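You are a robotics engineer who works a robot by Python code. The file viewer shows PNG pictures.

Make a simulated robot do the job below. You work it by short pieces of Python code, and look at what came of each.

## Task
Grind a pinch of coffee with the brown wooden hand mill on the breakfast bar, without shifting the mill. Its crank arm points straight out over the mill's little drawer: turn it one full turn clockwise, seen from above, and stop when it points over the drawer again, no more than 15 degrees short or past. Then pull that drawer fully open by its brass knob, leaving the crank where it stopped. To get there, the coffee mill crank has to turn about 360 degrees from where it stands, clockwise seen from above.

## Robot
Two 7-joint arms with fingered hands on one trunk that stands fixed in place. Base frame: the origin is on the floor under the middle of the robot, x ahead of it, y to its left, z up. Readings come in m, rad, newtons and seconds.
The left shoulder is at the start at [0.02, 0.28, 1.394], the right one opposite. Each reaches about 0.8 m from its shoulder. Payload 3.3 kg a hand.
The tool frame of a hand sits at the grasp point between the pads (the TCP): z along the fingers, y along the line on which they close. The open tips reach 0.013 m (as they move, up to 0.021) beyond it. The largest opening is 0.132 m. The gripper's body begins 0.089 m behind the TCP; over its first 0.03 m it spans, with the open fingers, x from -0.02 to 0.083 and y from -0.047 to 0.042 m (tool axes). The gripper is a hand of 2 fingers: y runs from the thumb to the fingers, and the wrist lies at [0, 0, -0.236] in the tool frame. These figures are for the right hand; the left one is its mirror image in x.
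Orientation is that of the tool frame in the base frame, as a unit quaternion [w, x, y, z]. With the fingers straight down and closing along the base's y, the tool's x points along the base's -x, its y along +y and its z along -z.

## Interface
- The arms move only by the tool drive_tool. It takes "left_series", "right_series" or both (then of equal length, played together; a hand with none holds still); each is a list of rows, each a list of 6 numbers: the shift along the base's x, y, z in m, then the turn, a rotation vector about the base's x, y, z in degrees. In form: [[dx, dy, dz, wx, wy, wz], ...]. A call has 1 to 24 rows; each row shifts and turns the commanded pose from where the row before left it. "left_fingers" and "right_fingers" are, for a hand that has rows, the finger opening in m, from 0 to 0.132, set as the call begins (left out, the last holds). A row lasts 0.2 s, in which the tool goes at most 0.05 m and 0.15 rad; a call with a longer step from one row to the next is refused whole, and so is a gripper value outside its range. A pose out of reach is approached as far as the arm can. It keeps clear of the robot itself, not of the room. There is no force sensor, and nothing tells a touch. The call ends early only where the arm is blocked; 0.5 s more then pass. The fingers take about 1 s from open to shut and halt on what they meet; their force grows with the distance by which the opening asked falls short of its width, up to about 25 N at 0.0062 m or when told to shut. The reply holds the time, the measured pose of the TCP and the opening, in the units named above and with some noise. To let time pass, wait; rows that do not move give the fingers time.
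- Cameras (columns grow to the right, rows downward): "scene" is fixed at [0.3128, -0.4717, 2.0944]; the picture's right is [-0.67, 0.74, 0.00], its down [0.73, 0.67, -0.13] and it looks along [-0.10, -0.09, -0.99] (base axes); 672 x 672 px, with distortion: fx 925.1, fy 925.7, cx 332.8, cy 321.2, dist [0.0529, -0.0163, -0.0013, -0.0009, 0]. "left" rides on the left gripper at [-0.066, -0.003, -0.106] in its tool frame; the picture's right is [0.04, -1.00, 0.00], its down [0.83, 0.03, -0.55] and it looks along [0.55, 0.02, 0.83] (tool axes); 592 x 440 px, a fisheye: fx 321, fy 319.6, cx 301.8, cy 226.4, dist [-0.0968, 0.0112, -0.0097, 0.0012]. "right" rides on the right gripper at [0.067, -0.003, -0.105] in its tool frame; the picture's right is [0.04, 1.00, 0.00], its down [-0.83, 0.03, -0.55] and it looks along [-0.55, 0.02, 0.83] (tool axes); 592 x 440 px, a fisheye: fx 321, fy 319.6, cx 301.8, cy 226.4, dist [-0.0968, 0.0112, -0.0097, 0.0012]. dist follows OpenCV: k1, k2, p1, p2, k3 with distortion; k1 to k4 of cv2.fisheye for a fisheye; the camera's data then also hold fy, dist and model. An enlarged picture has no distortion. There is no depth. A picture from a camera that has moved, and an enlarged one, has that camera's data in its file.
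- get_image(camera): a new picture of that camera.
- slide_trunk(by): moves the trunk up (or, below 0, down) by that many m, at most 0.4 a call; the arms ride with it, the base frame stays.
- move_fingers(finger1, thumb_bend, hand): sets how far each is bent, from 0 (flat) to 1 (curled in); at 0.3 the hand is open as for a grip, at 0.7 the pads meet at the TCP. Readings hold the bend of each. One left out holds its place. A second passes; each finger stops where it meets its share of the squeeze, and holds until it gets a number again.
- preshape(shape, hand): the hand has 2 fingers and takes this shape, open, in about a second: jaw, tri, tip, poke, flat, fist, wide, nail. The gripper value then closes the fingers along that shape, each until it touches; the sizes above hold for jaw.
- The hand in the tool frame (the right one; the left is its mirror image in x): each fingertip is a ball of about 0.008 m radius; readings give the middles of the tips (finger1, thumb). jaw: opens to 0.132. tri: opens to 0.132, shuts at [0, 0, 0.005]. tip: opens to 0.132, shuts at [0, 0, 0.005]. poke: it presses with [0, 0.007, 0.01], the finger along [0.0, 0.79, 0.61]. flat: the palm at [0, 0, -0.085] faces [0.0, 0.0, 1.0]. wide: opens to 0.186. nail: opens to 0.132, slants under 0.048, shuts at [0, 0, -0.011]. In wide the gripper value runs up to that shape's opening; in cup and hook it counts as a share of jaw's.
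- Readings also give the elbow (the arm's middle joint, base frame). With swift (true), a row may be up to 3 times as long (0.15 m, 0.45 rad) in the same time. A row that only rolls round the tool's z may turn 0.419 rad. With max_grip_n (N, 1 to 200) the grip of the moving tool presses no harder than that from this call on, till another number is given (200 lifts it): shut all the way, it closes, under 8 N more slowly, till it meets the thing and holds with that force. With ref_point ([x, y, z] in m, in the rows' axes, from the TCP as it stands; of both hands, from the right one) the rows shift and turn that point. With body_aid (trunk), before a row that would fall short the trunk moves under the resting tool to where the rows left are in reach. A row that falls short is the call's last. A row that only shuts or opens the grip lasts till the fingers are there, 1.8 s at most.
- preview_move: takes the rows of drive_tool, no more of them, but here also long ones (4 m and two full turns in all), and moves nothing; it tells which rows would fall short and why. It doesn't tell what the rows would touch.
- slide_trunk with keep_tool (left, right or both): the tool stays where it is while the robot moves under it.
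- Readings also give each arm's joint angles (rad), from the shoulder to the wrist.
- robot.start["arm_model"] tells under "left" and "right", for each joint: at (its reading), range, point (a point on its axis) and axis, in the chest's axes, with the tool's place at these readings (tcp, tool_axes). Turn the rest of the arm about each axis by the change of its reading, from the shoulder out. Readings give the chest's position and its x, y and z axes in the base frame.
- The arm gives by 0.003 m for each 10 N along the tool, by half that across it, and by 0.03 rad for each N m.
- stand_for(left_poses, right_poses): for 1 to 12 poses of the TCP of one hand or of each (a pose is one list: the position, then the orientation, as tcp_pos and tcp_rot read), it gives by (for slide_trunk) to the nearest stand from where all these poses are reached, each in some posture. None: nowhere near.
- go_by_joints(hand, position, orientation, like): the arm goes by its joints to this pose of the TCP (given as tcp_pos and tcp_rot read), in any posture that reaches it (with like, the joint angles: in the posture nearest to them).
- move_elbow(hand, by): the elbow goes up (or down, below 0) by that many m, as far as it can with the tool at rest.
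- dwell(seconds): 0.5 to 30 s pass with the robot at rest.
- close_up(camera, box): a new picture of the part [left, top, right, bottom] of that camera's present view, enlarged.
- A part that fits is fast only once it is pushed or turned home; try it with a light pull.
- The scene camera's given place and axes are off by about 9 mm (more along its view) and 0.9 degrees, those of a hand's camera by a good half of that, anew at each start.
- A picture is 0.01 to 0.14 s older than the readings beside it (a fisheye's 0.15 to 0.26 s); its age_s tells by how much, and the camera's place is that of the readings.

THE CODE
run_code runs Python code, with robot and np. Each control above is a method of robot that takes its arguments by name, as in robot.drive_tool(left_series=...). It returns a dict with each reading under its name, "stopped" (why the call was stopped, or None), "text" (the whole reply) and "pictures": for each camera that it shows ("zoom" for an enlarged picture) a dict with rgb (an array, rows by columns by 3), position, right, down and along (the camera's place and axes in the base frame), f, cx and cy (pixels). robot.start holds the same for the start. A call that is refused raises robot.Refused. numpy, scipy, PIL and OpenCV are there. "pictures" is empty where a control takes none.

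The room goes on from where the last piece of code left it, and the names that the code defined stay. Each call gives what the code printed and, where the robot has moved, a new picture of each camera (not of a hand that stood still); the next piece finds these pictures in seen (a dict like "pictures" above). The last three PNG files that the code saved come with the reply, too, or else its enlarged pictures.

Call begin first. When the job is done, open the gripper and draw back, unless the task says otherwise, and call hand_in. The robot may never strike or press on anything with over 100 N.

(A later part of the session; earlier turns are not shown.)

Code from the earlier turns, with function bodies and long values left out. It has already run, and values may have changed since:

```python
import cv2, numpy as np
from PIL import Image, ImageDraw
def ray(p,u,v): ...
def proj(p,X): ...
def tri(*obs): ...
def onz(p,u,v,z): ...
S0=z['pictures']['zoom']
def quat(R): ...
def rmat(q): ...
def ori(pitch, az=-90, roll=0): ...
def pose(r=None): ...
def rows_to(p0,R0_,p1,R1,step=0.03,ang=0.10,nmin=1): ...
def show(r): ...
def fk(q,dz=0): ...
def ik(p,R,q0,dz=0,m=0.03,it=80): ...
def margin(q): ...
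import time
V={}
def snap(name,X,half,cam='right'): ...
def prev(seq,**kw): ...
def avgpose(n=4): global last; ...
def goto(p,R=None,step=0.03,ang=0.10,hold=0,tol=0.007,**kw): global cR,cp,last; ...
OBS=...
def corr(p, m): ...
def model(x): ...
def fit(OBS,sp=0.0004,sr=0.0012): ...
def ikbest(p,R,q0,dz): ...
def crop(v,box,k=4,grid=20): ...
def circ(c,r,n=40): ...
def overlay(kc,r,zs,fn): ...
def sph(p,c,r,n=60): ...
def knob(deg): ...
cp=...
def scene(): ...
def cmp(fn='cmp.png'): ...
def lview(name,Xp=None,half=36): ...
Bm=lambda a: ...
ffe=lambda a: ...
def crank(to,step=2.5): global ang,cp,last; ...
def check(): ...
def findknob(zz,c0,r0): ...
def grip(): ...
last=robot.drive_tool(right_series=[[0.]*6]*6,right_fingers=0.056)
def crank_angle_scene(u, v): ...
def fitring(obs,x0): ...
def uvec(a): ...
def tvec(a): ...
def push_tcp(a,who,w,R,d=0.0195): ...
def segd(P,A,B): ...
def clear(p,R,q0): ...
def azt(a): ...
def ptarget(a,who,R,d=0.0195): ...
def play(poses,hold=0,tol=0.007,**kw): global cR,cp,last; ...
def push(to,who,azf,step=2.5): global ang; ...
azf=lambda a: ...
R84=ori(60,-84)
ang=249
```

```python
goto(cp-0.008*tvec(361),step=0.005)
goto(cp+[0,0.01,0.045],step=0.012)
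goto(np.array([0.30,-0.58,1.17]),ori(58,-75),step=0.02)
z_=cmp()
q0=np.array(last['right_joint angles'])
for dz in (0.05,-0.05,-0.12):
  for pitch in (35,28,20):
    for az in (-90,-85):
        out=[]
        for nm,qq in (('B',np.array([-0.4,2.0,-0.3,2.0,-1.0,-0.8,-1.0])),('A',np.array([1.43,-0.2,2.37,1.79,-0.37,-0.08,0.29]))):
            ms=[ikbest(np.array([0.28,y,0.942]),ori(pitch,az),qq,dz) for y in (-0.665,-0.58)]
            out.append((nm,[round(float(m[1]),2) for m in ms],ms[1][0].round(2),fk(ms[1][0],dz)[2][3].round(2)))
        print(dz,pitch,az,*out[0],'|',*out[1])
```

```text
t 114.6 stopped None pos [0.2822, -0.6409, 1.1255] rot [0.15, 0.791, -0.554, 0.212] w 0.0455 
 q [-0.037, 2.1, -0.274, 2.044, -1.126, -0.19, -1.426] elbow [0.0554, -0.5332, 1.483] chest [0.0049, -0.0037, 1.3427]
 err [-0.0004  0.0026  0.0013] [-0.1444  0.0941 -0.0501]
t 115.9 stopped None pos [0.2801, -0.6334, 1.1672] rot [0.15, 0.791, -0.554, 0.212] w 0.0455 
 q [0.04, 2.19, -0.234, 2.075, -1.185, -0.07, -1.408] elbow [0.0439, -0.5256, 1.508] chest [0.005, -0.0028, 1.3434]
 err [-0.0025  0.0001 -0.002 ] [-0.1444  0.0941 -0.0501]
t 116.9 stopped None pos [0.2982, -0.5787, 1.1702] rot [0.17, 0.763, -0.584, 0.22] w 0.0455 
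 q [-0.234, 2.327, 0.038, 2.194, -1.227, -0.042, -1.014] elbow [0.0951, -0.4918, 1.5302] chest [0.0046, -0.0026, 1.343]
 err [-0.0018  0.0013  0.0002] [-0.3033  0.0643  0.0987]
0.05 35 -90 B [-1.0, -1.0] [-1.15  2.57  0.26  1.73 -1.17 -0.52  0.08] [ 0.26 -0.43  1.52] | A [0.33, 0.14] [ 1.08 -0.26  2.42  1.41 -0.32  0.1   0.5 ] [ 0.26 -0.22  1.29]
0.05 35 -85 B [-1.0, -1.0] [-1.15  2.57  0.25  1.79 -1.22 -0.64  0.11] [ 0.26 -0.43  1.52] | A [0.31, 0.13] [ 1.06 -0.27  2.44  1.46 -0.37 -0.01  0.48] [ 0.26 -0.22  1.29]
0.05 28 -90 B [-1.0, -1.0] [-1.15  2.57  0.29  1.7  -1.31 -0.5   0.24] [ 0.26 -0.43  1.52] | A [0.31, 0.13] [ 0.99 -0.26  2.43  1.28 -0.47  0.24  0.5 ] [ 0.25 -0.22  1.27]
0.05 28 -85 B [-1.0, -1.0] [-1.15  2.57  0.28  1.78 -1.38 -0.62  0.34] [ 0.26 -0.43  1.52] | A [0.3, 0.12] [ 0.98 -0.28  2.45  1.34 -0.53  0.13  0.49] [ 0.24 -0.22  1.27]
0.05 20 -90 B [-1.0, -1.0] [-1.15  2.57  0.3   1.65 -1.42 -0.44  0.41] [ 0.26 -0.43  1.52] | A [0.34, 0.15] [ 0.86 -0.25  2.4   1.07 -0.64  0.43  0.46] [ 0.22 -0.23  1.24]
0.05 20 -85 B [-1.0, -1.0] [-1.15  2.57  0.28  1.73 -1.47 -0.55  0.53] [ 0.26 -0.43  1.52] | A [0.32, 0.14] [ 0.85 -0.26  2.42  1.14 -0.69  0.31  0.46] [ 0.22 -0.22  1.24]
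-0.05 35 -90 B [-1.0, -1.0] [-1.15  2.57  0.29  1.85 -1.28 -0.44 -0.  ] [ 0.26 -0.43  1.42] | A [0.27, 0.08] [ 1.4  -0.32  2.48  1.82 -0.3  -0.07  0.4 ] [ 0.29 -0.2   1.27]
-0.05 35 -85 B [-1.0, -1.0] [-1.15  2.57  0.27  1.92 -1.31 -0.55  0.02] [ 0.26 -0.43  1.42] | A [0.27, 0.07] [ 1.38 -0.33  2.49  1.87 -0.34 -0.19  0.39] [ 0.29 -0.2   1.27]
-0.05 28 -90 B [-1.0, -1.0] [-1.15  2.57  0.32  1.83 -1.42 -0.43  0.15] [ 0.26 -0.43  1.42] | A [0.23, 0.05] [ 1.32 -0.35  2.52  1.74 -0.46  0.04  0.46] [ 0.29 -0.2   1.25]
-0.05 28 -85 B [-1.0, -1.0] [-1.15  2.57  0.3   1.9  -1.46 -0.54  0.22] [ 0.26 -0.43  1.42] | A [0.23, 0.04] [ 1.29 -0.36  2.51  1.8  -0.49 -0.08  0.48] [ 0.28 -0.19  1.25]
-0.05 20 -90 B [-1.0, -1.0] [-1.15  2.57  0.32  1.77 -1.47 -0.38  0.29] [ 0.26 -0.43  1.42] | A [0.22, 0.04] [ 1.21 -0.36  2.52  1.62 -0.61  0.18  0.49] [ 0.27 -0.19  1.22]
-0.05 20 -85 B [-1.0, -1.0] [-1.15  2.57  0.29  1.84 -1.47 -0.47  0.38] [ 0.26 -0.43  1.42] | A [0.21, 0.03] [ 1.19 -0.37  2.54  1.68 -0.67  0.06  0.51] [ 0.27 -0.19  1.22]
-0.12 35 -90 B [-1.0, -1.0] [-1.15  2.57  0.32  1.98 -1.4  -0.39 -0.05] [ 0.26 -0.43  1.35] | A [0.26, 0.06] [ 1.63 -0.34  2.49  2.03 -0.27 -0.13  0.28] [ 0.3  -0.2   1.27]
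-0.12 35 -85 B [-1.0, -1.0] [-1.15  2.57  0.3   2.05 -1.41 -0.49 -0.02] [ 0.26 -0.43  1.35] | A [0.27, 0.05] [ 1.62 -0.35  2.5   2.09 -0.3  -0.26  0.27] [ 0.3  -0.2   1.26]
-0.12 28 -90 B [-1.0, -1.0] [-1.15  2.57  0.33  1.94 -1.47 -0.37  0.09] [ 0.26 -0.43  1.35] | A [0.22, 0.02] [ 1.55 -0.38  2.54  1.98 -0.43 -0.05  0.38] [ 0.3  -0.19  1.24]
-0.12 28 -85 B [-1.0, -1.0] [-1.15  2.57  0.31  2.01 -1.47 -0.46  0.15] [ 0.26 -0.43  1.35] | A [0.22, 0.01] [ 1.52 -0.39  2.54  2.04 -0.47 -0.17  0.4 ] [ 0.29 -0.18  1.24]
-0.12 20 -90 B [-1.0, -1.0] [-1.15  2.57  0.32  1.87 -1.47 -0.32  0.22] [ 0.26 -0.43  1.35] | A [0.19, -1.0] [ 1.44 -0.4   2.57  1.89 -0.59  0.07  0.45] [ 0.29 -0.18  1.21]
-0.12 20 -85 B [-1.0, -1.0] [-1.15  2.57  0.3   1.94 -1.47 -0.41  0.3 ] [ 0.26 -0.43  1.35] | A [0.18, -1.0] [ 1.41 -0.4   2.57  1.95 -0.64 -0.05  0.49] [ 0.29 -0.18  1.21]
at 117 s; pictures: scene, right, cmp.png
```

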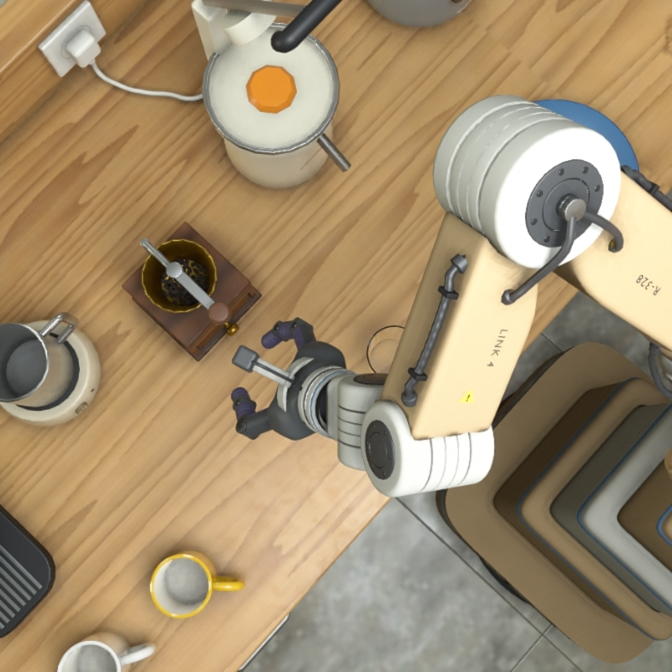

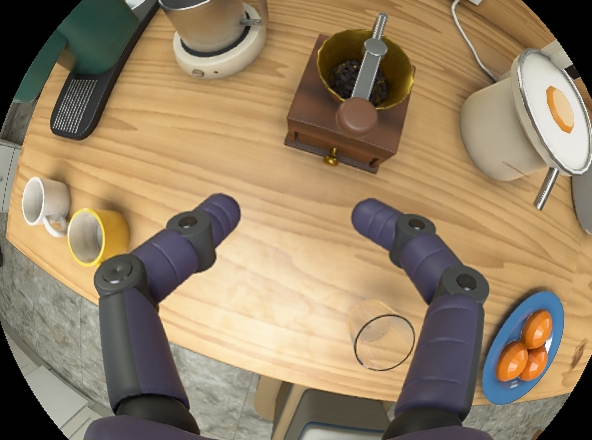

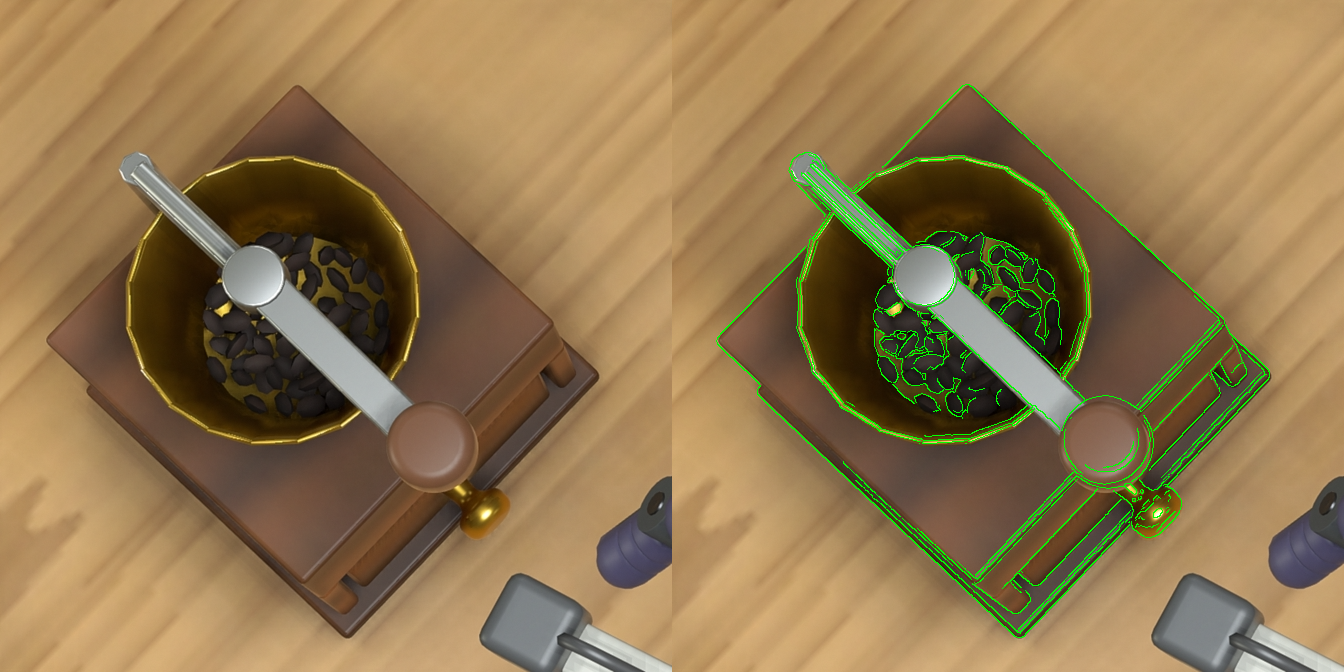

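```python
print(crank_angle_scene(432-2,447-1))
t0=time.time()
seeds={'B':[-0.4,2.0,-0.3,2.0,-1.0,-0.3,-1.0],'A':[1.43,-0.2,2.37,1.79,-0.37,-0.08,0.29],'A2':[1.9,0.1,1.7,1.9,0.6,-0.3,-0.5],'D':[0.43,-0.21,0.78,1.72,1.,-0.27,1.01],'E':[0.08,1.13,-0.58,1.8,0.04,-1.83,-2.68]}
for pitch,roll in ((35,0),(45,180),(55,180),(62,180)):
  for dz in (0.05,-0.05,-0.15,-0.25):
    out=[]
    for nm,qq in seeds.items():
        qq=np.array(qq,float)
        if roll: qq[6]+=np.pi if qq[6]<0 else -np.pi
        m1=ikbest(np.array([0.28,-0.665,0.942]),ori(pitch,-88,roll),qq,dz);m2=ikbest(np.array([0.28,-0.58,0.942]),ori(pitch,-88,roll),m1[0],dz)
        if min(m1[1],m2[1])>0.08: print(pitch,roll,dz,nm,round(m1[1],2),round(m2[1],2),m1[0].round(2),m2[0].round(2),fk(m1[0],dz)[2][3].round(2),fk(m2[0],dz)[2][3].round(2))
print(time.time()-t0)
```

```text
1.5928994705521904
35 0 0.05 A 0.32 0.14 [ 0.97 -0.08  2.23  1.26 -0.16  0.02  0.49] [ 1.07 -0.26  2.43  1.43 -0.34  0.06  0.49] [ 0.25 -0.28  1.27] [ 0.26 -0.22  1.29]
35 0 0.05 A2 0.32 0.14 [ 0.98 -0.08  2.24  1.26 -0.16  0.02  0.48] [ 1.07 -0.27  2.42  1.43 -0.34  0.06  0.49] [ 0.25 -0.28  1.27] [ 0.26 -0.22  1.29]
35 0 0.05 D 0.51 0.32 [ 0.17  0.12  0.4   1.11  0.96 -0.51  1.86] [ 0.13 -0.08  0.32  1.26  1.15 -0.43  1.74] [ 0.09 -0.32  1.16] [ 0.08 -0.27  1.16]
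35 0 0.05 E 0.75 0.45 [ 0.48  0.95 -1.17  1.18 -0.71 -1.26 -1.72] [ 0.35  0.78 -0.88  1.3  -1.02 -1.56 -1.54] [ 0.12 -0.5   1.28] [ 0.11 -0.47  1.24]
35 0 -0.05 D 0.36 0.18 [ 0.27 -0.04  0.63  1.58  1.1  -0.56  1.24] [ 0.21 -0.21  0.45  1.74  1.28 -0.44  1.17] [ 0.12 -0.29  1.07] [ 0.1  -0.23  1.07]
35 0 -0.05 E 0.42 0.17 [-0.12  0.99 -0.26  1.68 -0.23 -1.59 -2.58] [ 0.04  0.96 -0.6   1.85 -0.   -1.84 -2.59] [ 0.03 -0.52  1.18] [ 0.05 -0.51  1.17]
45 180 0.05 A 0.34 0.18 [ 1.   -0.07  2.07  1.34  0.16 -0.14 -2.65] [ 1.17 -0.22  2.38  1.54 -0.11 -0.11 -2.73] [ 0.26 -0.29  1.28] [ 0.28 -0.24  1.31]
45 180 0.05 D 0.55 0.33 [ 0.16  0.16  0.44  1.22  0.91 -0.77 -1.35] [ 0.15 -0.07  0.41  1.39  1.13 -0.64 -1.56] [ 0.09 -0.34  1.17] [ 0.09 -0.27  1.16]
45 180 0.05 E 0.82 0.54 [-0.04  0.57 -0.12  1.28  0.64 -1.19 -0.48] [ 0.03  0.68 -0.64  1.45  0.91 -1.46 -0.31] [ 0.04 -0.43  1.2 ] [ 0.05 -0.45  1.21]
45 180 -0.05 D 0.34 0.15 [ 0.47 -0.06  0.86  1.61  1.12 -0.66 -2.21] [ 0.37 -0.24  0.65  1.8   1.32 -0.57 -2.24] [ 0.17 -0.28  1.09] [ 0.14 -0.23  1.08]
45 180 -0.05 E 0.47 0.23 [-0.08  0.78 -0.2   1.63  0.99 -1.54 -0.76] [-0.14  0.83 -0.21  1.91  0.07 -1.77  0.23] [ 0.03 -0.48  1.13] [ 0.02 -0.49  1.14]
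45 180 -0.15 B 0.22 0.08 [-0.93  2.34 -0.01  1.9  -1.01 -0.42  2.43] [-1.07  2.47  0.27  2.1  -1.29 -0.38  2.83] [ 0.2  -0.49  1.34] [ 0.24 -0.46  1.33]
45 180 -0.25 B 0.25 0.09 [-0.51  2.32 -0.05  2.   -1.22 -0.28  2.29] [-0.66  2.47  0.21  2.23 -1.37 -0.17  2.69] [ 0.14 -0.5   1.3 ] [ 0.18 -0.46  1.31]
45 180 -0.25 A2 0.34 0.15 [ 2.16 -0.02  2.21  2.06  0.06 -0.1   2.66] [ 2.24 -0.25  2.4   2.27 -0.04 -0.08  2.84] [ 0.27 -0.3   1.29] [ 0.26 -0.23  1.3 ]
55 180 0.05 A 0.39 0.21 [ 0.95 -0.01  1.82  1.32  0.54 -0.29 -2.62] [ 1.19 -0.19  2.21  1.58  0.24 -0.23 -2.79] [ 0.25 -0.3   1.27] [ 0.28 -0.25  1.32]
55 180 0.05 D 0.81 0.61 [ 0.01  0.41  0.26  1.31  0.55 -1.2  -0.82] [-0.07  0.49 -0.17  1.51  0.86 -1.4  -0.68] [ 0.05 -0.4   1.18] [ 0.03 -0.41  1.18]
55 180 0.05 E 0.81 0.61 [ 0.01  0.41  0.26  1.31  0.55 -1.2  -0.82] [-0.07  0.5  -0.17  1.51  0.85 -1.4  -0.67] [ 0.05 -0.4   1.18] [ 0.03 -0.41  1.18]
55 180 -0.05 A 0.35 0.14 [ 0.82 -0.05  1.24  1.59  1.1  -0.58 -2.64] [ 0.63 -0.26  0.96  1.81  1.33 -0.6  -2.58] [ 0.24 -0.29  1.15] [ 0.2  -0.23  1.12]
55 180 -0.05 D 0.35 0.14 [ 0.82 -0.05  1.24  1.59  1.11 -0.59 -2.64] [ 0.64 -0.26  0.98  1.81  1.32 -0.6  -2.59] [ 0.24 -0.29  1.15] [ 0.2  -0.23  1.12]
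55 180 -0.05 E 0.43 0.25 [-0.11  0.57  0.4   1.7  -0.06 -1.58 -0.31] [-0.16  0.57  0.19  1.92 -0.08 -1.76 -0.05] [ 0.02 -0.45  1.1 ] [ 0.01 -0.44  1.1 ]
55 180 -0.15 B 0.42 0.28 [-0.73  2.14  0.01  1.83 -1.03 -0.31  2.13] [-0.88  2.29  0.22  2.08 -1.19 -0.32  2.54] [ 0.14 -0.53  1.34] [ 0.19 -0.5   1.35]
55 180 -0.15 A2 0.3 0.14 [ 1.95  0.15  2.25  1.89  0.22 -0.12  2.7 ] [ 2.01 -0.07  2.41  2.13  0.1  -0.18  2.86] [ 0.29 -0.35  1.33] [ 0.29 -0.28  1.35]
55 180 -0.25 B 0.31 0.19 [-0.36  2.26 -0.13  1.9  -1.14 -0.1   2.07] [-0.47  2.37  0.1   2.17 -1.26 -0.06  2.45] [ 0.11 -0.51  1.31] [ 0.14 -0.48  1.32]
55 180 -0.25 A2 0.46 0.25 [2.22 0.06 2.1  1.97 0.28 0.07 2.54] [ 2.32 -0.15  2.3   2.21  0.13  0.04  2.66] [ 0.26 -0.32  1.31] [ 0.25 -0.26  1.33]
62 180 0.05 A 0.46 0.23 [ 0.86  0.06  1.59  1.23  0.8  -0.44 -2.53] [ 1.11 -0.17  1.97  1.56  0.57 -0.32 -2.78] [ 0.24 -0.33  1.26] [ 0.28 -0.26  1.3 ]
62 180 0.05 D 0.75 0.61 [ 0.09  0.35  0.45  1.29  0.49 -1.25 -0.99] [-0.03  0.36  0.09  1.51  0.85 -1.4  -0.95] [ 0.07 -0.39  1.18] [ 0.04 -0.38  1.17]
62 180 0.05 E 0.8 0.61 [-0.03  0.71  0.25  1.26 -0.66 -1.2   0.37] [-0.07  0.61  0.19  1.51 -0.86 -1.4   0.67] [ 0.04 -0.48  1.23] [ 0.03 -0.45  1.21]
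62 180 -0.05 A 0.22 0.17 [ 0.9   0.06  1.27  1.49  1.25 -0.61 -2.78] [ 0.88 -0.22  1.24  1.79  1.3  -0.55 -2.83] [ 0.25 -0.32  1.17] [ 0.25 -0.24  1.17]
62 180 -0.05 A2 0.22 0.09 [ 1.69  0.29  2.35  1.64  0.3  -0.12  2.78] [ 1.75  0.07  2.47  1.9   0.18 -0.22  2.91] [ 0.29 -0.38  1.36] [ 0.31 -0.32  1.37]
62 180 -0.05 D 0.22 0.17 [ 0.9   0.06  1.28  1.5   1.25 -0.6  -2.78] [ 0.89 -0.23  1.25  1.79  1.29 -0.54 -2.84] [ 0.25 -0.32  1.17] [ 0.25 -0.24  1.17]
62 180 -0.05 E 0.37 0.22 [ 0.    0.48  0.52  1.65  0.07 -1.63 -0.62] [-0.11  0.47  0.32  1.9   0.05 -1.78 -0.35] [ 0.04 -0.43  1.09] [ 0.02 -0.42  1.09]
62 180 -0.15 B 0.48 0.36 [-0.62  2.08 -0.05  1.76 -0.99 -0.17  1.99] [-0.74  2.21  0.13  2.04 -1.1  -0.22  2.36] [ 0.12 -0.53  1.34] [ 0.16 -0.51  1.36]
62 180 -0.15 A2 0.38 0.26 [ 1.98  0.22  2.18  1.82  0.37 -0.01  2.62] [ 2.03 -0.01  2.3   2.08  0.29 -0.1   2.74] [ 0.28 -0.37  1.34] [ 0.29 -0.3   1.36]
62 180 -0.25 B 0.34 0.25 [-0.29  2.23 -0.16  1.81 -1.11  0.04  1.93] [-0.36  2.31  0.04  2.1  -1.21  0.04  2.29] [ 0.1  -0.51  1.3 ] [ 0.12 -0.49  1.32]
62 180 -0.25 A2 0.51 0.33 [2.26 0.14 2.06 1.88 0.38 0.21 2.49] [ 2.36 -0.07  2.23  2.14  0.25  0.16  2.58] [ 0.25 -0.35  1.31] [ 0.24 -0.28  1.34]
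6.996420860290527
at 117 s; pictures: none, as the robot has not moved
```

```python
goto(np.array([0.30,-0.585,1.15]),ori(57,-80,90),ang=0.12)
goto(np.array([0.29,-0.595,1.13]),ori(56,-87,179),ang=0.12)
last=robot.slide_trunk(by=-0.11);show(last)
cp,cR=pose()
print(last['left_tcp_pos'])
```

```text
t 120.1 stopped None pos [0.2991, -0.5855, 1.1486] rot [0.023, -0.085, 0.956, -0.281] w 0.0455 
 q [-0.358, 2.311, 0.079, 2.145, -1.241, -0.075, 0.649] elbow [0.1189, -0.4938, 1.5201] chest [0.0048, -0.0023, 1.3442]
 err [-0.0009 -0.0005 -0.0014] [0.2177 0.2592 0.0976]
t 123.3 stopped None pos [0.2885, -0.5944, 1.1293] rot [0.207, 0.65, 0.703, -0.201] w 0.0455 
 q [-0.468, 2.292, 0.11, 2.107, -1.274, -0.101, 2.323] elbow [0.1331, -0.4994, 1.5089] chest [0.0046, -0.0024, 1.3446]
 err [-0.0015  0.0006 -0.0007] [0.4468 0.2468 0.4189]
t 125.2 stopped None pos [0.2889, -0.5947, 1.0207] rot [0.207, 0.65, 0.703, -0.203] w 0.0455 
 q [-0.44, 2.267, 0.122, 2.114, -1.306, -0.106, 2.313] elbow [0.1351, -0.5019, 1.3884] chest [0.0084, -0.0028, 1.2331]
[0.3663, -0.0978, 1.1633]
at 125 s; pictures: scene, right, left
```

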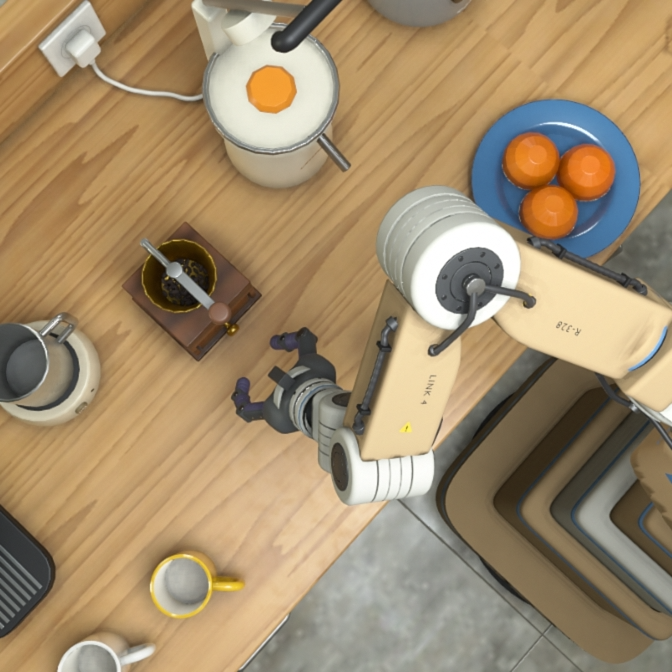

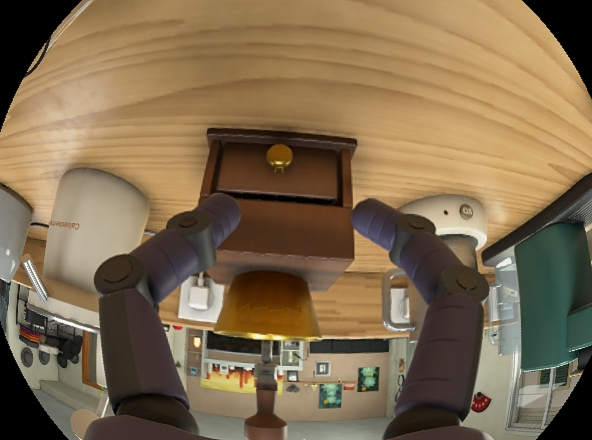

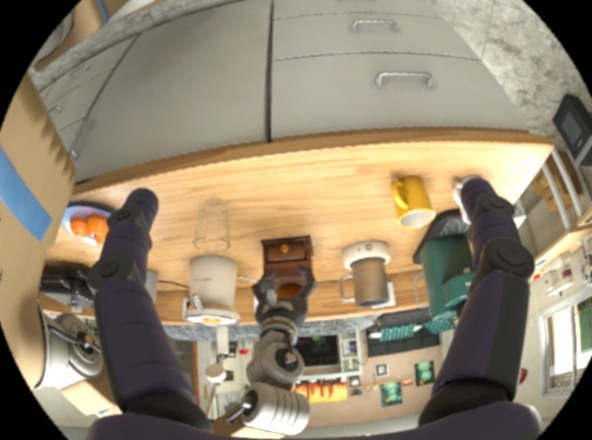

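```python
BK=np.array([0.2797,-0.664,0.939])
RD=ori(54,-89.5,180)
snap('h',BK+[0,-0.01,0.02],90)
goto(np.array([0.28,-0.615,0.965]),RD,step=0.015,hold=2)
snap('i',BK+[0,-0.01,0.02],125)
SB=robot.close_up(camera='scene',box=[190,280,280,370])['pictures']['zoom']
```

```text
h pos [ 0.2778 -0.4829  1.0721] f 924.7 373.1 457.2
t 126.5 stopped None pos [0.2797, -0.6151, 0.965] rot [0.22, 0.671, 0.673, -0.218] w 0.0455 
 q [-0.653, 2.26, 0.072, 2.058, -1.182, -0.262, 2.426] elbow [0.1619, -0.5011, 1.3627] chest [0.0087, -0.003, 1.2332]
 err [-0.0003 -0.0001  0.    ] [-0.1004 -0.1045 -0.2957]
i pos [ 0.276  -0.4999  1.0124] f 637.3 306.4 245.0
at 126 s; pictures: scene, right, 223_zoom.png, 226_zoom.png, 227_zoom.png
```

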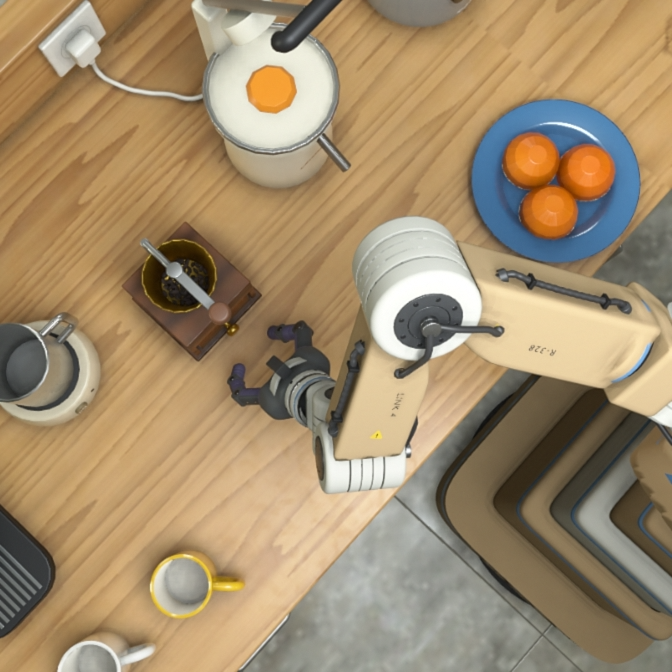

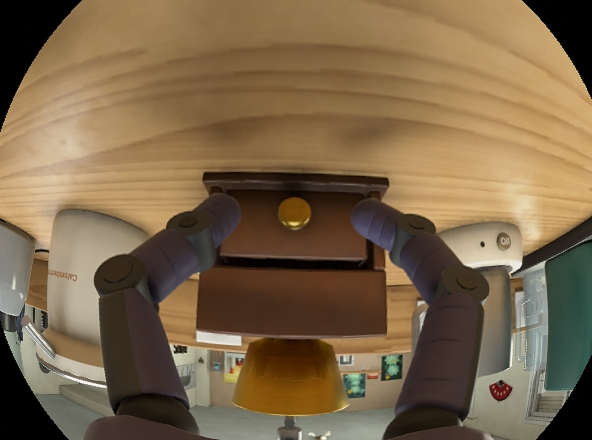

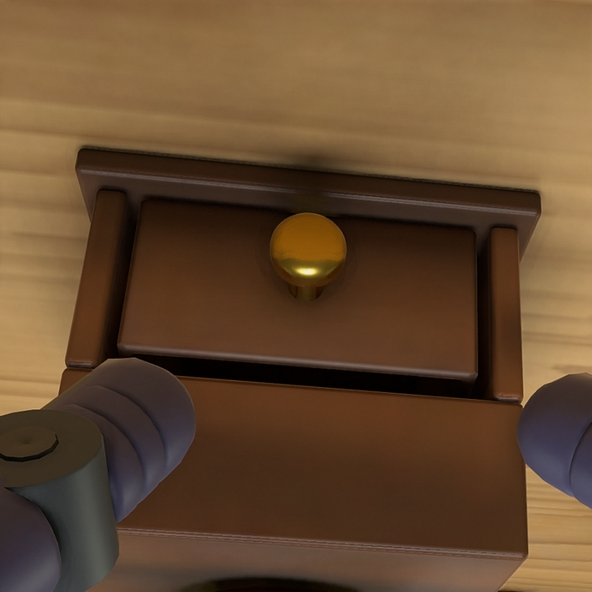

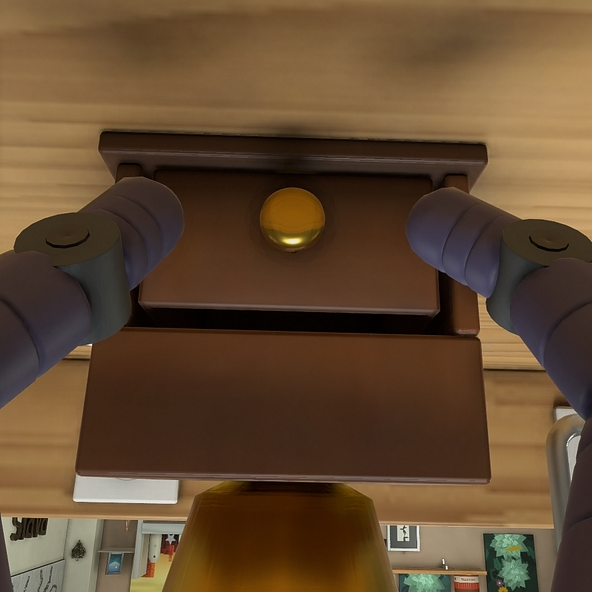

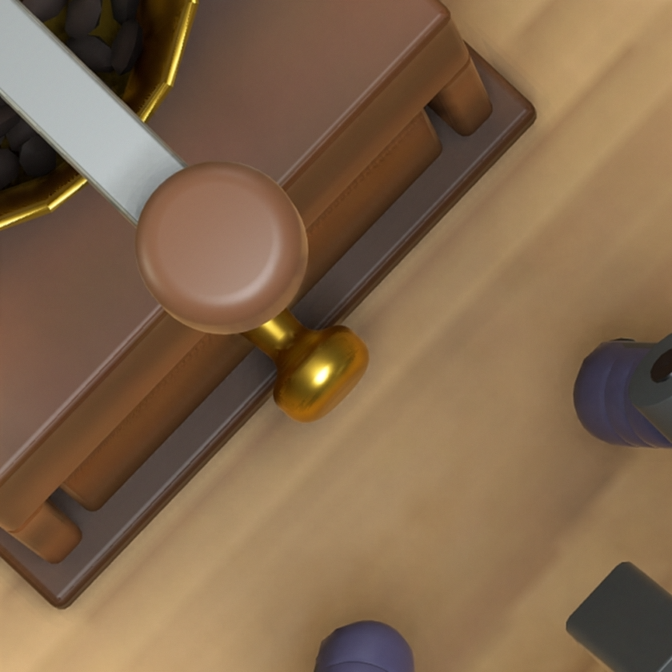

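```python
OBS['h']=dict(FL=(528,555),bFL=(541,213),bFR=(76,170),brass=(308,251))
OBS['i']=dict(FL=(490,481),FR=(76,473),bFL=(487,163),bFR=(99,150),brass=(292,219))
X=fit(OBS,sp=0.0006)
names=list(OBS)
CAM={v:corr(V[v]['z'],X[12:18]+X[18+6*i:24+6*i]) for i,v in enumerate(names)}
BK,e_=tri((CAM['h'],308,251),(CAM['i'],292,219),(CAM['a'],207,545),(CAM['c'],222,576),(CAM['d'],244,393));print('brass',BK,e_)
print('drawer top corners',tri((CAM['h'],118,350),(CAM['i'],139,306),(CAM['b'],310,556)),tri((CAM['h'],477,379),(CAM['i'],439,314),(CAM['b'],150,526)))
print({v:(X[18+6*i:21+6*i]*1000).round(1) for i,v in enumerate(names)})
zb=BK[2]
for nm,uv in dict(head=(321,373),front=(345,396),back=(298,349),sideA=(289,413),sideB=(358,334),stem0=(262,320)).items(): print(nm,onz(SB,*uv,zb-0.003))
print('drawer bottom edge',onz(SB,92,510,0.913),onz(SB,442,150,0.913))
pm,Rm=pose();print([pm+Rm@np.array(f) for f in last['right_fingertips']])
print('scene tips',onz(SB,622,393,0.961),onz(SB,364,668,0.961))
```

```text
cost 137.89410381116446 108
mill [ 0.2789 -0.7322  0.0075  0.0542  1.0083  0.0593  0.9164  1.0931  0.0504  1.0786  0.0682  0.941 ]
sd   [0.0003 0.0008 0.0024 0.0002 0.0011 0.0002 0.0012 0.0011 0.0004 0.0012 0.0009 0.0014]
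mount [ 0.0039 -0.0011  0.0001  0.008  -0.0124  0.0041] [0.0004 0.0008 0.0012 0.0016 0.0014 0.0018]
brass [ 0.2785 -0.664   0.941 ] [0.0002 0.0003 0.0011 0.0005 0.0004]
drawer top corners (array([ 0.2377, -0.6777,  0.9637]), array([0.002 , 0.002 , 0.0039])) (array([ 0.3215, -0.6769,  0.964 ]), array([0.0005, 0.0004, 0.0002]))
{'a': array([0.7, 1.7, 0.2]), 'b': array([-1. ,  0.2,  0.6]), 'c': array([-0.4, -0.3, -0.3]), 'd': array([ 0.8,  0.4, -0. ]), 'R0': array([-0.4, -0.1, -0.1]), 'e': array([ 0.7, -0.5, -0.3]), 'g0': array([-0.4, -0.9, -0.5]), 'h': array([-0. , -0.3, -0.5]), 'i': array([ 0.3, -0.1,  0.8])}
head [ 0.29   -0.6619  0.938 ]
front [ 0.2901 -0.6562  0.938 ]
back [ 0.2896 -0.6676  0.938 ]
sideA [ 0.2986 -0.6613  0.938 ]
sideB [ 0.2809 -0.6618  0.938 ]
stem0 [ 0.2901 -0.6754  0.938 ]
drawer bottom edge [ 0.3333 -0.679   0.913 ] [ 0.247 -0.677  0.913]
[array([ 0.311 , -0.6183,  0.9607]), array([ 0.248 , -0.6182,  0.961 ])]
scene tips [ 0.2595 -0.619   0.961 ] [ 0.3214 -0.6195  0.961 ]
at 126 s; pictures: none, as the robot has not moved
```

```python
OD=-RD@np.array([0,0,0.005])
goto(np.array([0.279,-0.64,0.943])+OD,RD,step=0.01,right_fingers=0.032,hold=2)
goto(np.array([0.279,-0.663,0.9415])+OD,RD,step=0.005,hold=2)
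def dcheck(box=[190,280,280,370]):
    pm,Rm=pose();print('mid',pm+Rm@np.mean(last['right_fingertips'],0),'w',last['right_gripper_width'],last['right_fingertips'])
    t=robot.close_up(camera='right',box=[197,116,397,316])['pictures']['zoom']['rgb']
    z_=robot.close_up(camera='scene',box=box)['pictures']['zoom']
    W=Image.new('RGB',(672+592,672));W.paste(Image.fromarray(z_['rgb']),(0,0));W.paste(Image.fromarray(t[::-1,::-1]),(672,0));W.save('d.png');return z_
dcheck();
```

```text
t 127.7 stopped None pos [0.279, -0.6377, 0.9479] rot [0.221, 0.671, 0.674, -0.218] w 0.0337 
 q [-0.684, 2.204, 0.038, 1.972, -1.126, -0.302, 2.328] elbow [0.1583, -0.5149, 1.347] chest [0.0087, -0.0031, 1.2332]
 err [ 0.     -0.0006  0.0009] [-0.1521 -0.1567 -0.1938]
t 129.1 stopped None pos [0.2808, -0.6616, 0.9451] rot [0.22, 0.671, 0.674, -0.217] w 0.0341 
 q [-0.66, 2.162, -0.002, 1.894, -1.089, -0.302, 2.218] elbow [0.1485, -0.5238, 1.3411] chest [0.0088, -0.0032, 1.2332]
 err [ 0.0018 -0.0015 -0.0004] [ 0.002  -0.1561 -0.1937]
mid [ 0.2805 -0.6644  0.9416] w 0.0341 [[-0.0001, 0.0234, 0.0052], [-0.0004, -0.024, 0.0038]]
at 129 s; pictures: scene, right, d.png
```

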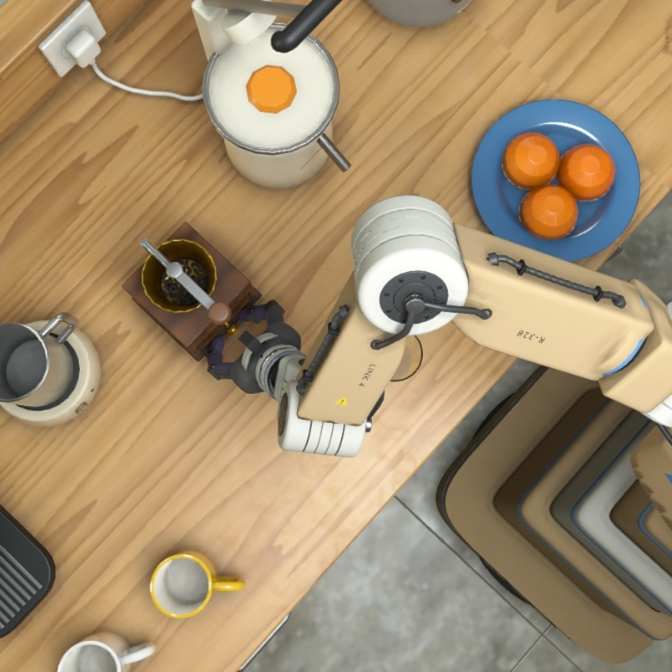

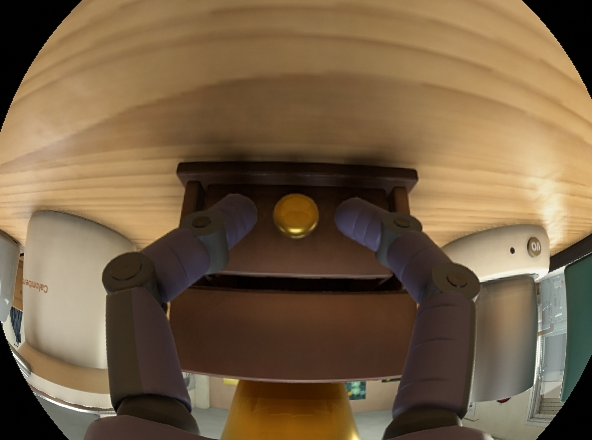

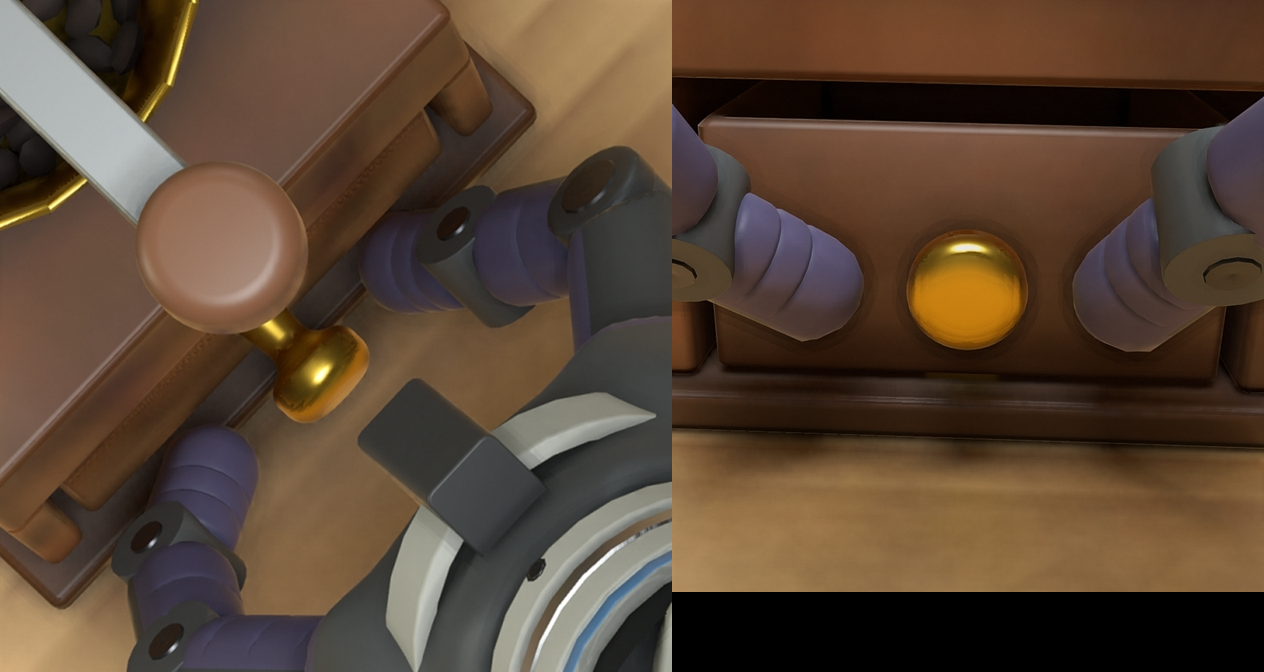

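```python
goto(cp+[0,-0.0025,0.0003],hold=1)
last=robot.drive_tool(right_series=[[0.]*6]*6,right_fingers=0.0,max_grip_n=6);show(last)
last=robot.dwell(seconds=1.0)
dcheck();
```

```text
t 129.6 stopped None pos [0.2807, -0.6633, 0.9451] rot [0.22, 0.672, 0.674, -0.216] w 0.0341 
 q [-0.656, 2.157, -0.009, 1.887, -1.086, -0.302, 2.206] elbow [0.147, -0.5208, 1.3447] chest [0.0086, -0.0033, 1.2332]
 err [ 0.0017 -0.0007 -0.0007] [ 0.1045 -0.2576 -0.2458]
t 132.4 stopped None pos [0.2805, -0.6641, 0.9451] rot [0.219, 0.672, 0.673, -0.216] w 0.0123 
 q [-0.649, 2.155, -0.01, 1.887, -1.087, -0.3, 2.204] elbow [0.1468, -0.5247, 1.3467] chest [0.0076, -0.0038, 1.2344]
mid [ 0.2803 -0.6674  0.9411] w 0.0106 [[-0.0004, 0.0132, 0.0054], [-0.0001, -0.0136, 0.0056]]
at 133 s; pictures: scene, right, d.png
```

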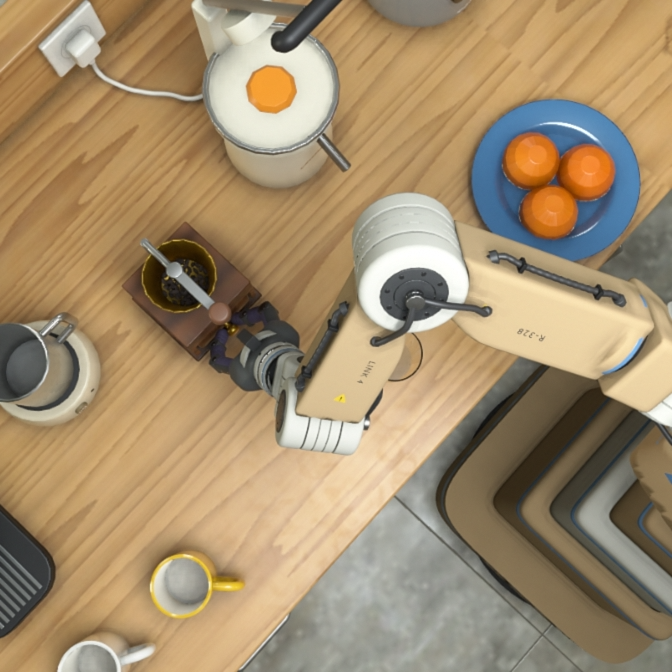

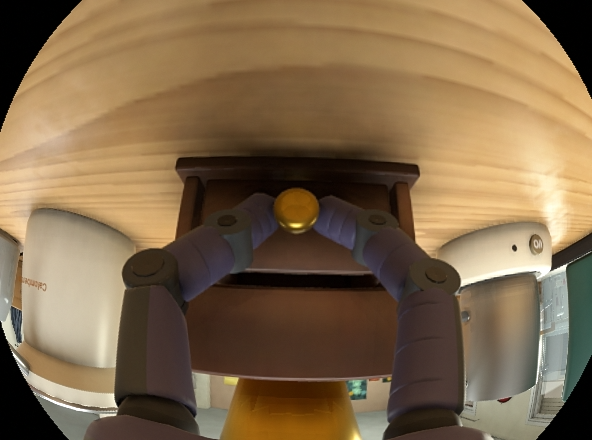

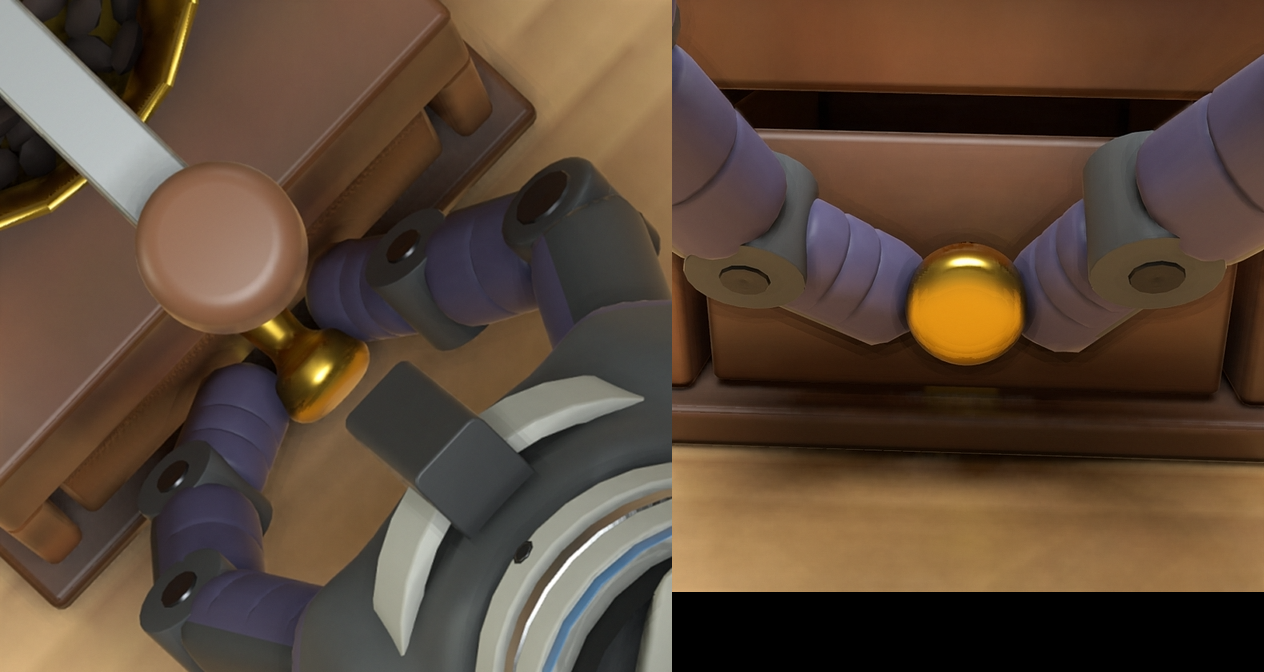

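```python
def millshift(z_):
    out=[]
    g0=cv2.cvtColor(S0['rgb'],cv2.COLOR_RGB2GRAY).astype(np.float32);g1=cv2.cvtColor(z_['rgb'],cv2.COLOR_RGB2GRAY).astype(np.float32)
    for (u,v) in ((295,100),(62,343),(140,175)):
        T=g0[v-28:v+28,u-28:u+28];S=g1[v-28-24:v+28+24,max(0,u-28-24):u+28+24]
        m=cv2.matchTemplate(S,T,cv2.TM_CCOEFF_NORMED);j,i=np.unravel_index(m.argmax(),m.shape)
        di=dj=0
        if 0<i<m.shape[1]-1: di=0.5*(m[j,i-1]-m[j,i+1])/(m[j,i-1]-2*m[j,i]+m[j,i+1])
        if 0<j<m.shape[0]-1: dj=0.5*(m[j-1,i]-m[j+1,i])/(m[j-1,i]-2*m[j,i]+m[j+1,i])
        out.append(((onz(S0,u+i+di-24,v+j+dj-24,1.005)-onz(S0,u,v,1.005))[:2]*1000))
    return np.array(out)
DIR=np.array([-0.007,1,0]);P0=cp.copy();pulled=0
def pull(d,step=0.0025):
    global pulled
    n=int(np.ceil(abs(d)/step-1e-6));P=[(P0+DIR*(pulled+d*(i+1)/n),cR) for i in range(n)]
    play(P,hold=1);pulled+=d
    ms=millshift(scene());print('  pulled',round(pulled,4),'y',last['right_tcp_pos'][1],'w',last['right_gripper_width'],'mill',ms.round(1).tolist());return ms
print(millshift(scene()).round(1))
ms0=pull(0.008);pull(0.012)
DB=[170,260,320,410]
dcheck(DB);
```

```text
[[-0.4  0.7]
 [-0.4  0.1]
 [-0.4  0.5]]
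err mm [ 1.2 -0.1  0.8] [-0.1 -0.1 -0.3] tips [[-0.0004, 0.0132, 0.0054], [-0.0001, -0.0136, 0.0056]] q [-0.668, 2.171, 0.009, 1.911, -1.101, -0.304, 2.244] None
  pulled 0.008 y -0.6547 w 0.0107 mill [[-0.4, 0.7], [-0.4, 0.1], [-0.4, 0.5]]
err mm [ 1.4 -1.7 -0.1] [ 0.   -0.21 -0.35] tips [[-0.0004, 0.0132, 0.0054], [-0.0001, -0.0136, 0.0056]] q [-0.682, 2.19, 0.033, 1.95, -1.121, -0.304, 2.3] None
  pulled 0.02 y -0.6443 w 0.0108 mill [[-0.4, 0.7], [-0.4, 0.1], [-0.4, 0.5]]
mid [ 0.28   -0.6477  0.9414] w 0.0108 [[-0.0004, 0.0132, 0.0054], [-0.0001, -0.0136, 0.0056]]
at 136 s; pictures: scene, right, d.png
```

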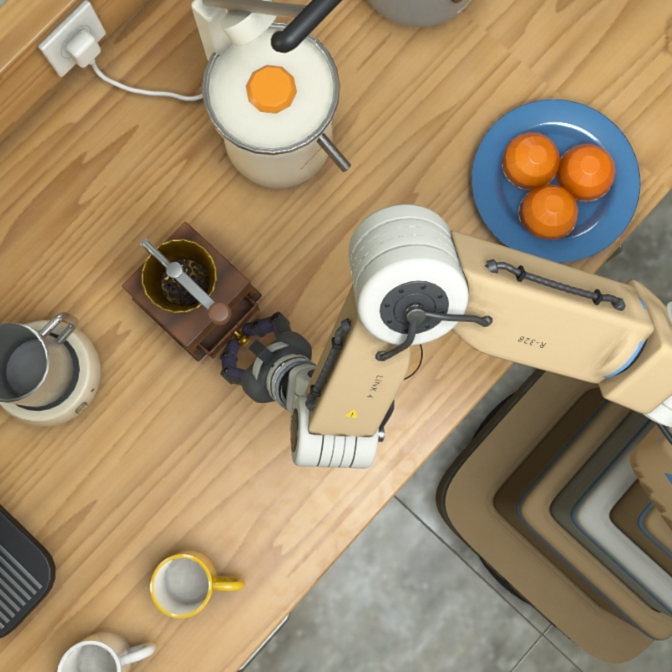

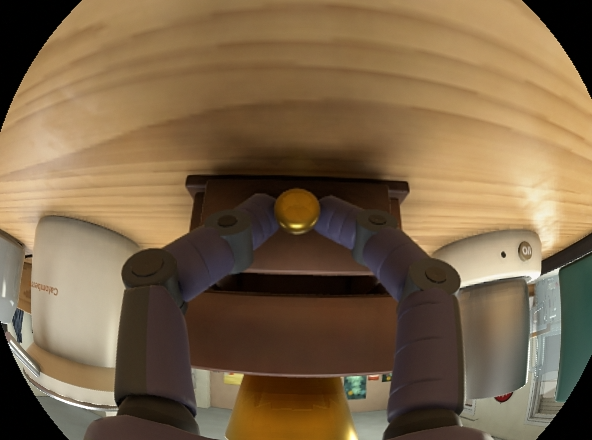

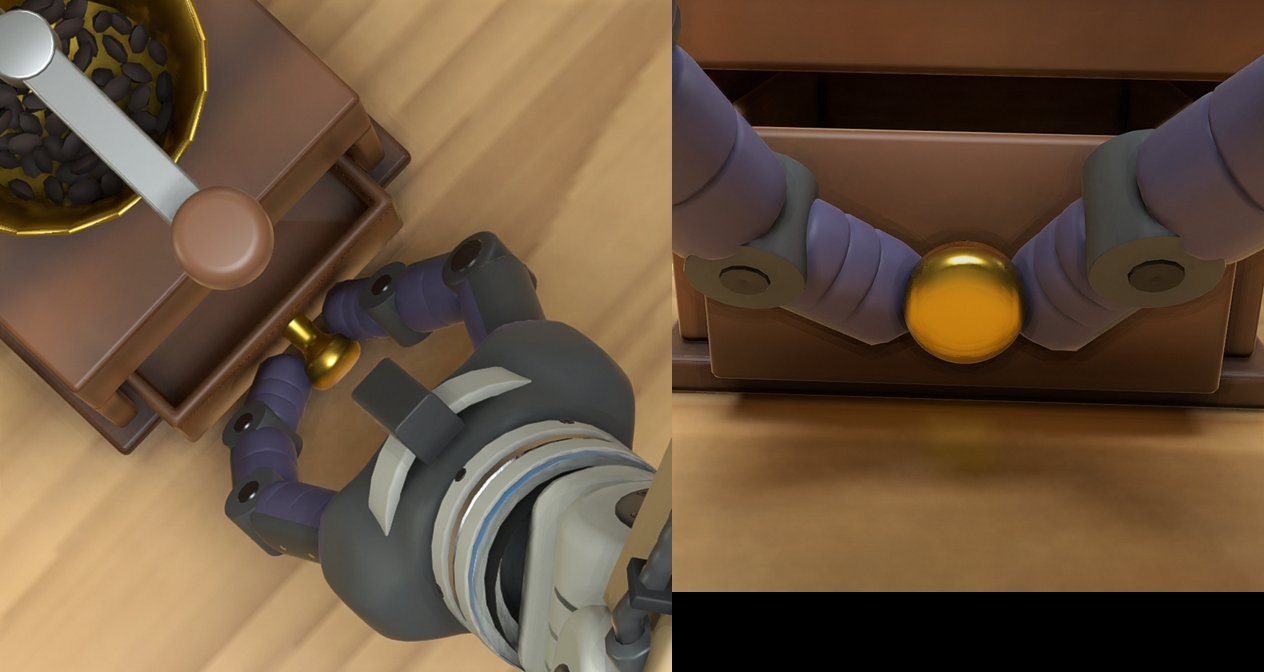

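```python
def pull_until(lim,stepsz=0.003):
    while pulled<lim-1e-6:
        ms=pull(stepsz,0.0016)
        if np.abs(ms-ms0).max()>0.35 or last['right_gripper_width']>0.0122: print('END?');return True
    return False
pull(0.009)
pull_until(0.056)
DB=[170,260,320,410]
dcheck(DB);
```

```text
err mm [ 1.3 -1.1 -0. ] [ 0.   -0.21 -0.35] tips [[-0.0004, 0.0132, 0.0054], [-0.0001, -0.0136, 0.0056]] q [-0.696, 2.208, 0.052, 1.981, -1.136, -0.305, 2.346] None
  pulled 0.029 y -0.6347 w 0.0107 mill [[-0.4, 0.7], [-0.4, 0.1], [-0.4, 0.5]]
err mm [ 0.7 -0.7 -0. ] [ 0.   -0.21 -0.35] tips [[-0.0004, 0.0132, 0.0054], [-0.0001, -0.0136, 0.0056]] q [-0.709, 2.217, 0.063, 1.986, -1.14, -0.302, 2.361] None
  pulled 0.032 y -0.6313 w 0.0107 mill [[-0.4, 0.7], [-0.4, 0.1], [-0.4, 0.5]]
err mm [ 1.9 -0.5 -0.1] [ 0.   -0.21 -0.35] tips [[-0.0004, 0.0132, 0.0054], [0.0001, -0.0127, 0.0044]] q [-0.714, 2.22, 0.068, 1.998, -1.143, -0.305, 2.379] None
  pulled 0.035 y -0.6281 w 0.0109 mill [[-0.4, 0.7], [-0.4, 0.1], [-0.4, 0.5]]
err mm [ 0.1 -0.1 -0.9] [ 0.   -0.21 -0.35] tips [[-0.0006, 0.0145, 0.0049], [0.0001, -0.0127, 0.0044]] q [-0.716, 2.225, 0.073, 2.007, -1.147, -0.305, 2.393] None
  pulled 0.038 y -0.6247 w 0.0109 mill [[-0.4, 0.7], [-0.4, 0.1], [-0.4, 0.5]]
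err mm [ 1.2 -0.1 -0.3] [ 0.   -0.16 -0.19] tips [[-0.0006, 0.0145, 0.0049], [0.0001, -0.0127, 0.0044]] q [-0.723, 2.232, 0.08, 2.018, -1.152, -0.304, 2.407] None
  pulled 0.041 y -0.6217 w 0.0109 mill [[-0.4, 0.7], [-0.4, 0.1], [-0.4, 0.5]]
err mm [1.5 0.6 0.4] [ 0.   -0.21 -0.35] tips [[-0.0006, 0.0145, 0.0049], [0.0001, -0.0127, 0.0044]] q [-0.73, 2.239, 0.089, 2.026, -1.155, -0.302, 2.424] None
  pulled 0.044 y -0.618 w 0.0109 mill [[-0.4, 0.7], [-0.4, 0.1], [-0.4, 0.5]]
err mm [ 1.8 -1.9 -0.6] [ 0.   -0.21 -0.35] tips [[-0.0006, 0.0145, 0.0049], [0.0001, -0.0127, 0.0044]] q [-0.731, 2.243, 0.093, 2.033, -1.159, -0.302, 2.435] None
  pulled 0.047 y -0.6175 w 0.0109 mill [[-0.4, 0.7], [-0.4, 0.1], [-0.4, 0.5]]
err mm [ 0.9 -0.5 -0.2] [-0.08 -0.13 -0.37] tips [[-0.0006, 0.0145, 0.0049], [0.0001, -0.0127, 0.0044]] q [-0.738, 2.251, 0.099, 2.042, -1.162, -0.3, 2.452] None
  pulled 0.05 y -0.6131 w 0.0114 mill [[-0.4, 0.7], [-0.4, 0.1], [-0.4, 0.5]]
err mm [ 1.  -1.2 -0.2] [ 0.08 -0.28 -0.32] tips [[-0.0006, 0.0145, 0.0049], [0.0001, -0.0127, 0.0044]] q [-0.745, 2.258, 0.108, 2.049, -1.166, -0.298, 2.466] None
  pulled 0.053 y -0.6108 w 0.0115 mill [[-0.4, 0.7], [-0.4, 0.2], [-0.4, 0.5]]
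err mm [ 0.3 -1.9 -1.8] [ 0.08 -0.28 -0.32] tips [[-0.0006, 0.0145, 0.0049], [0.0001, -0.0127, 0.0044]] q [-0.75, 2.265, 0.115, 2.059, -1.169, -0.297, 2.484] None
  pulled 0.056 y -0.6085 w 0.0117 mill [[-0.4, 0.7], [-0.4, 0.2], [-0.4, 0.5]]
mid [ 0.2798 -0.6114  0.9404] w 0.0117 [[-0.0006, 0.0145, 0.0049], [0.0001, -0.0127, 0.0044]]
at 144 s; pictures: scene, right, d.png
```

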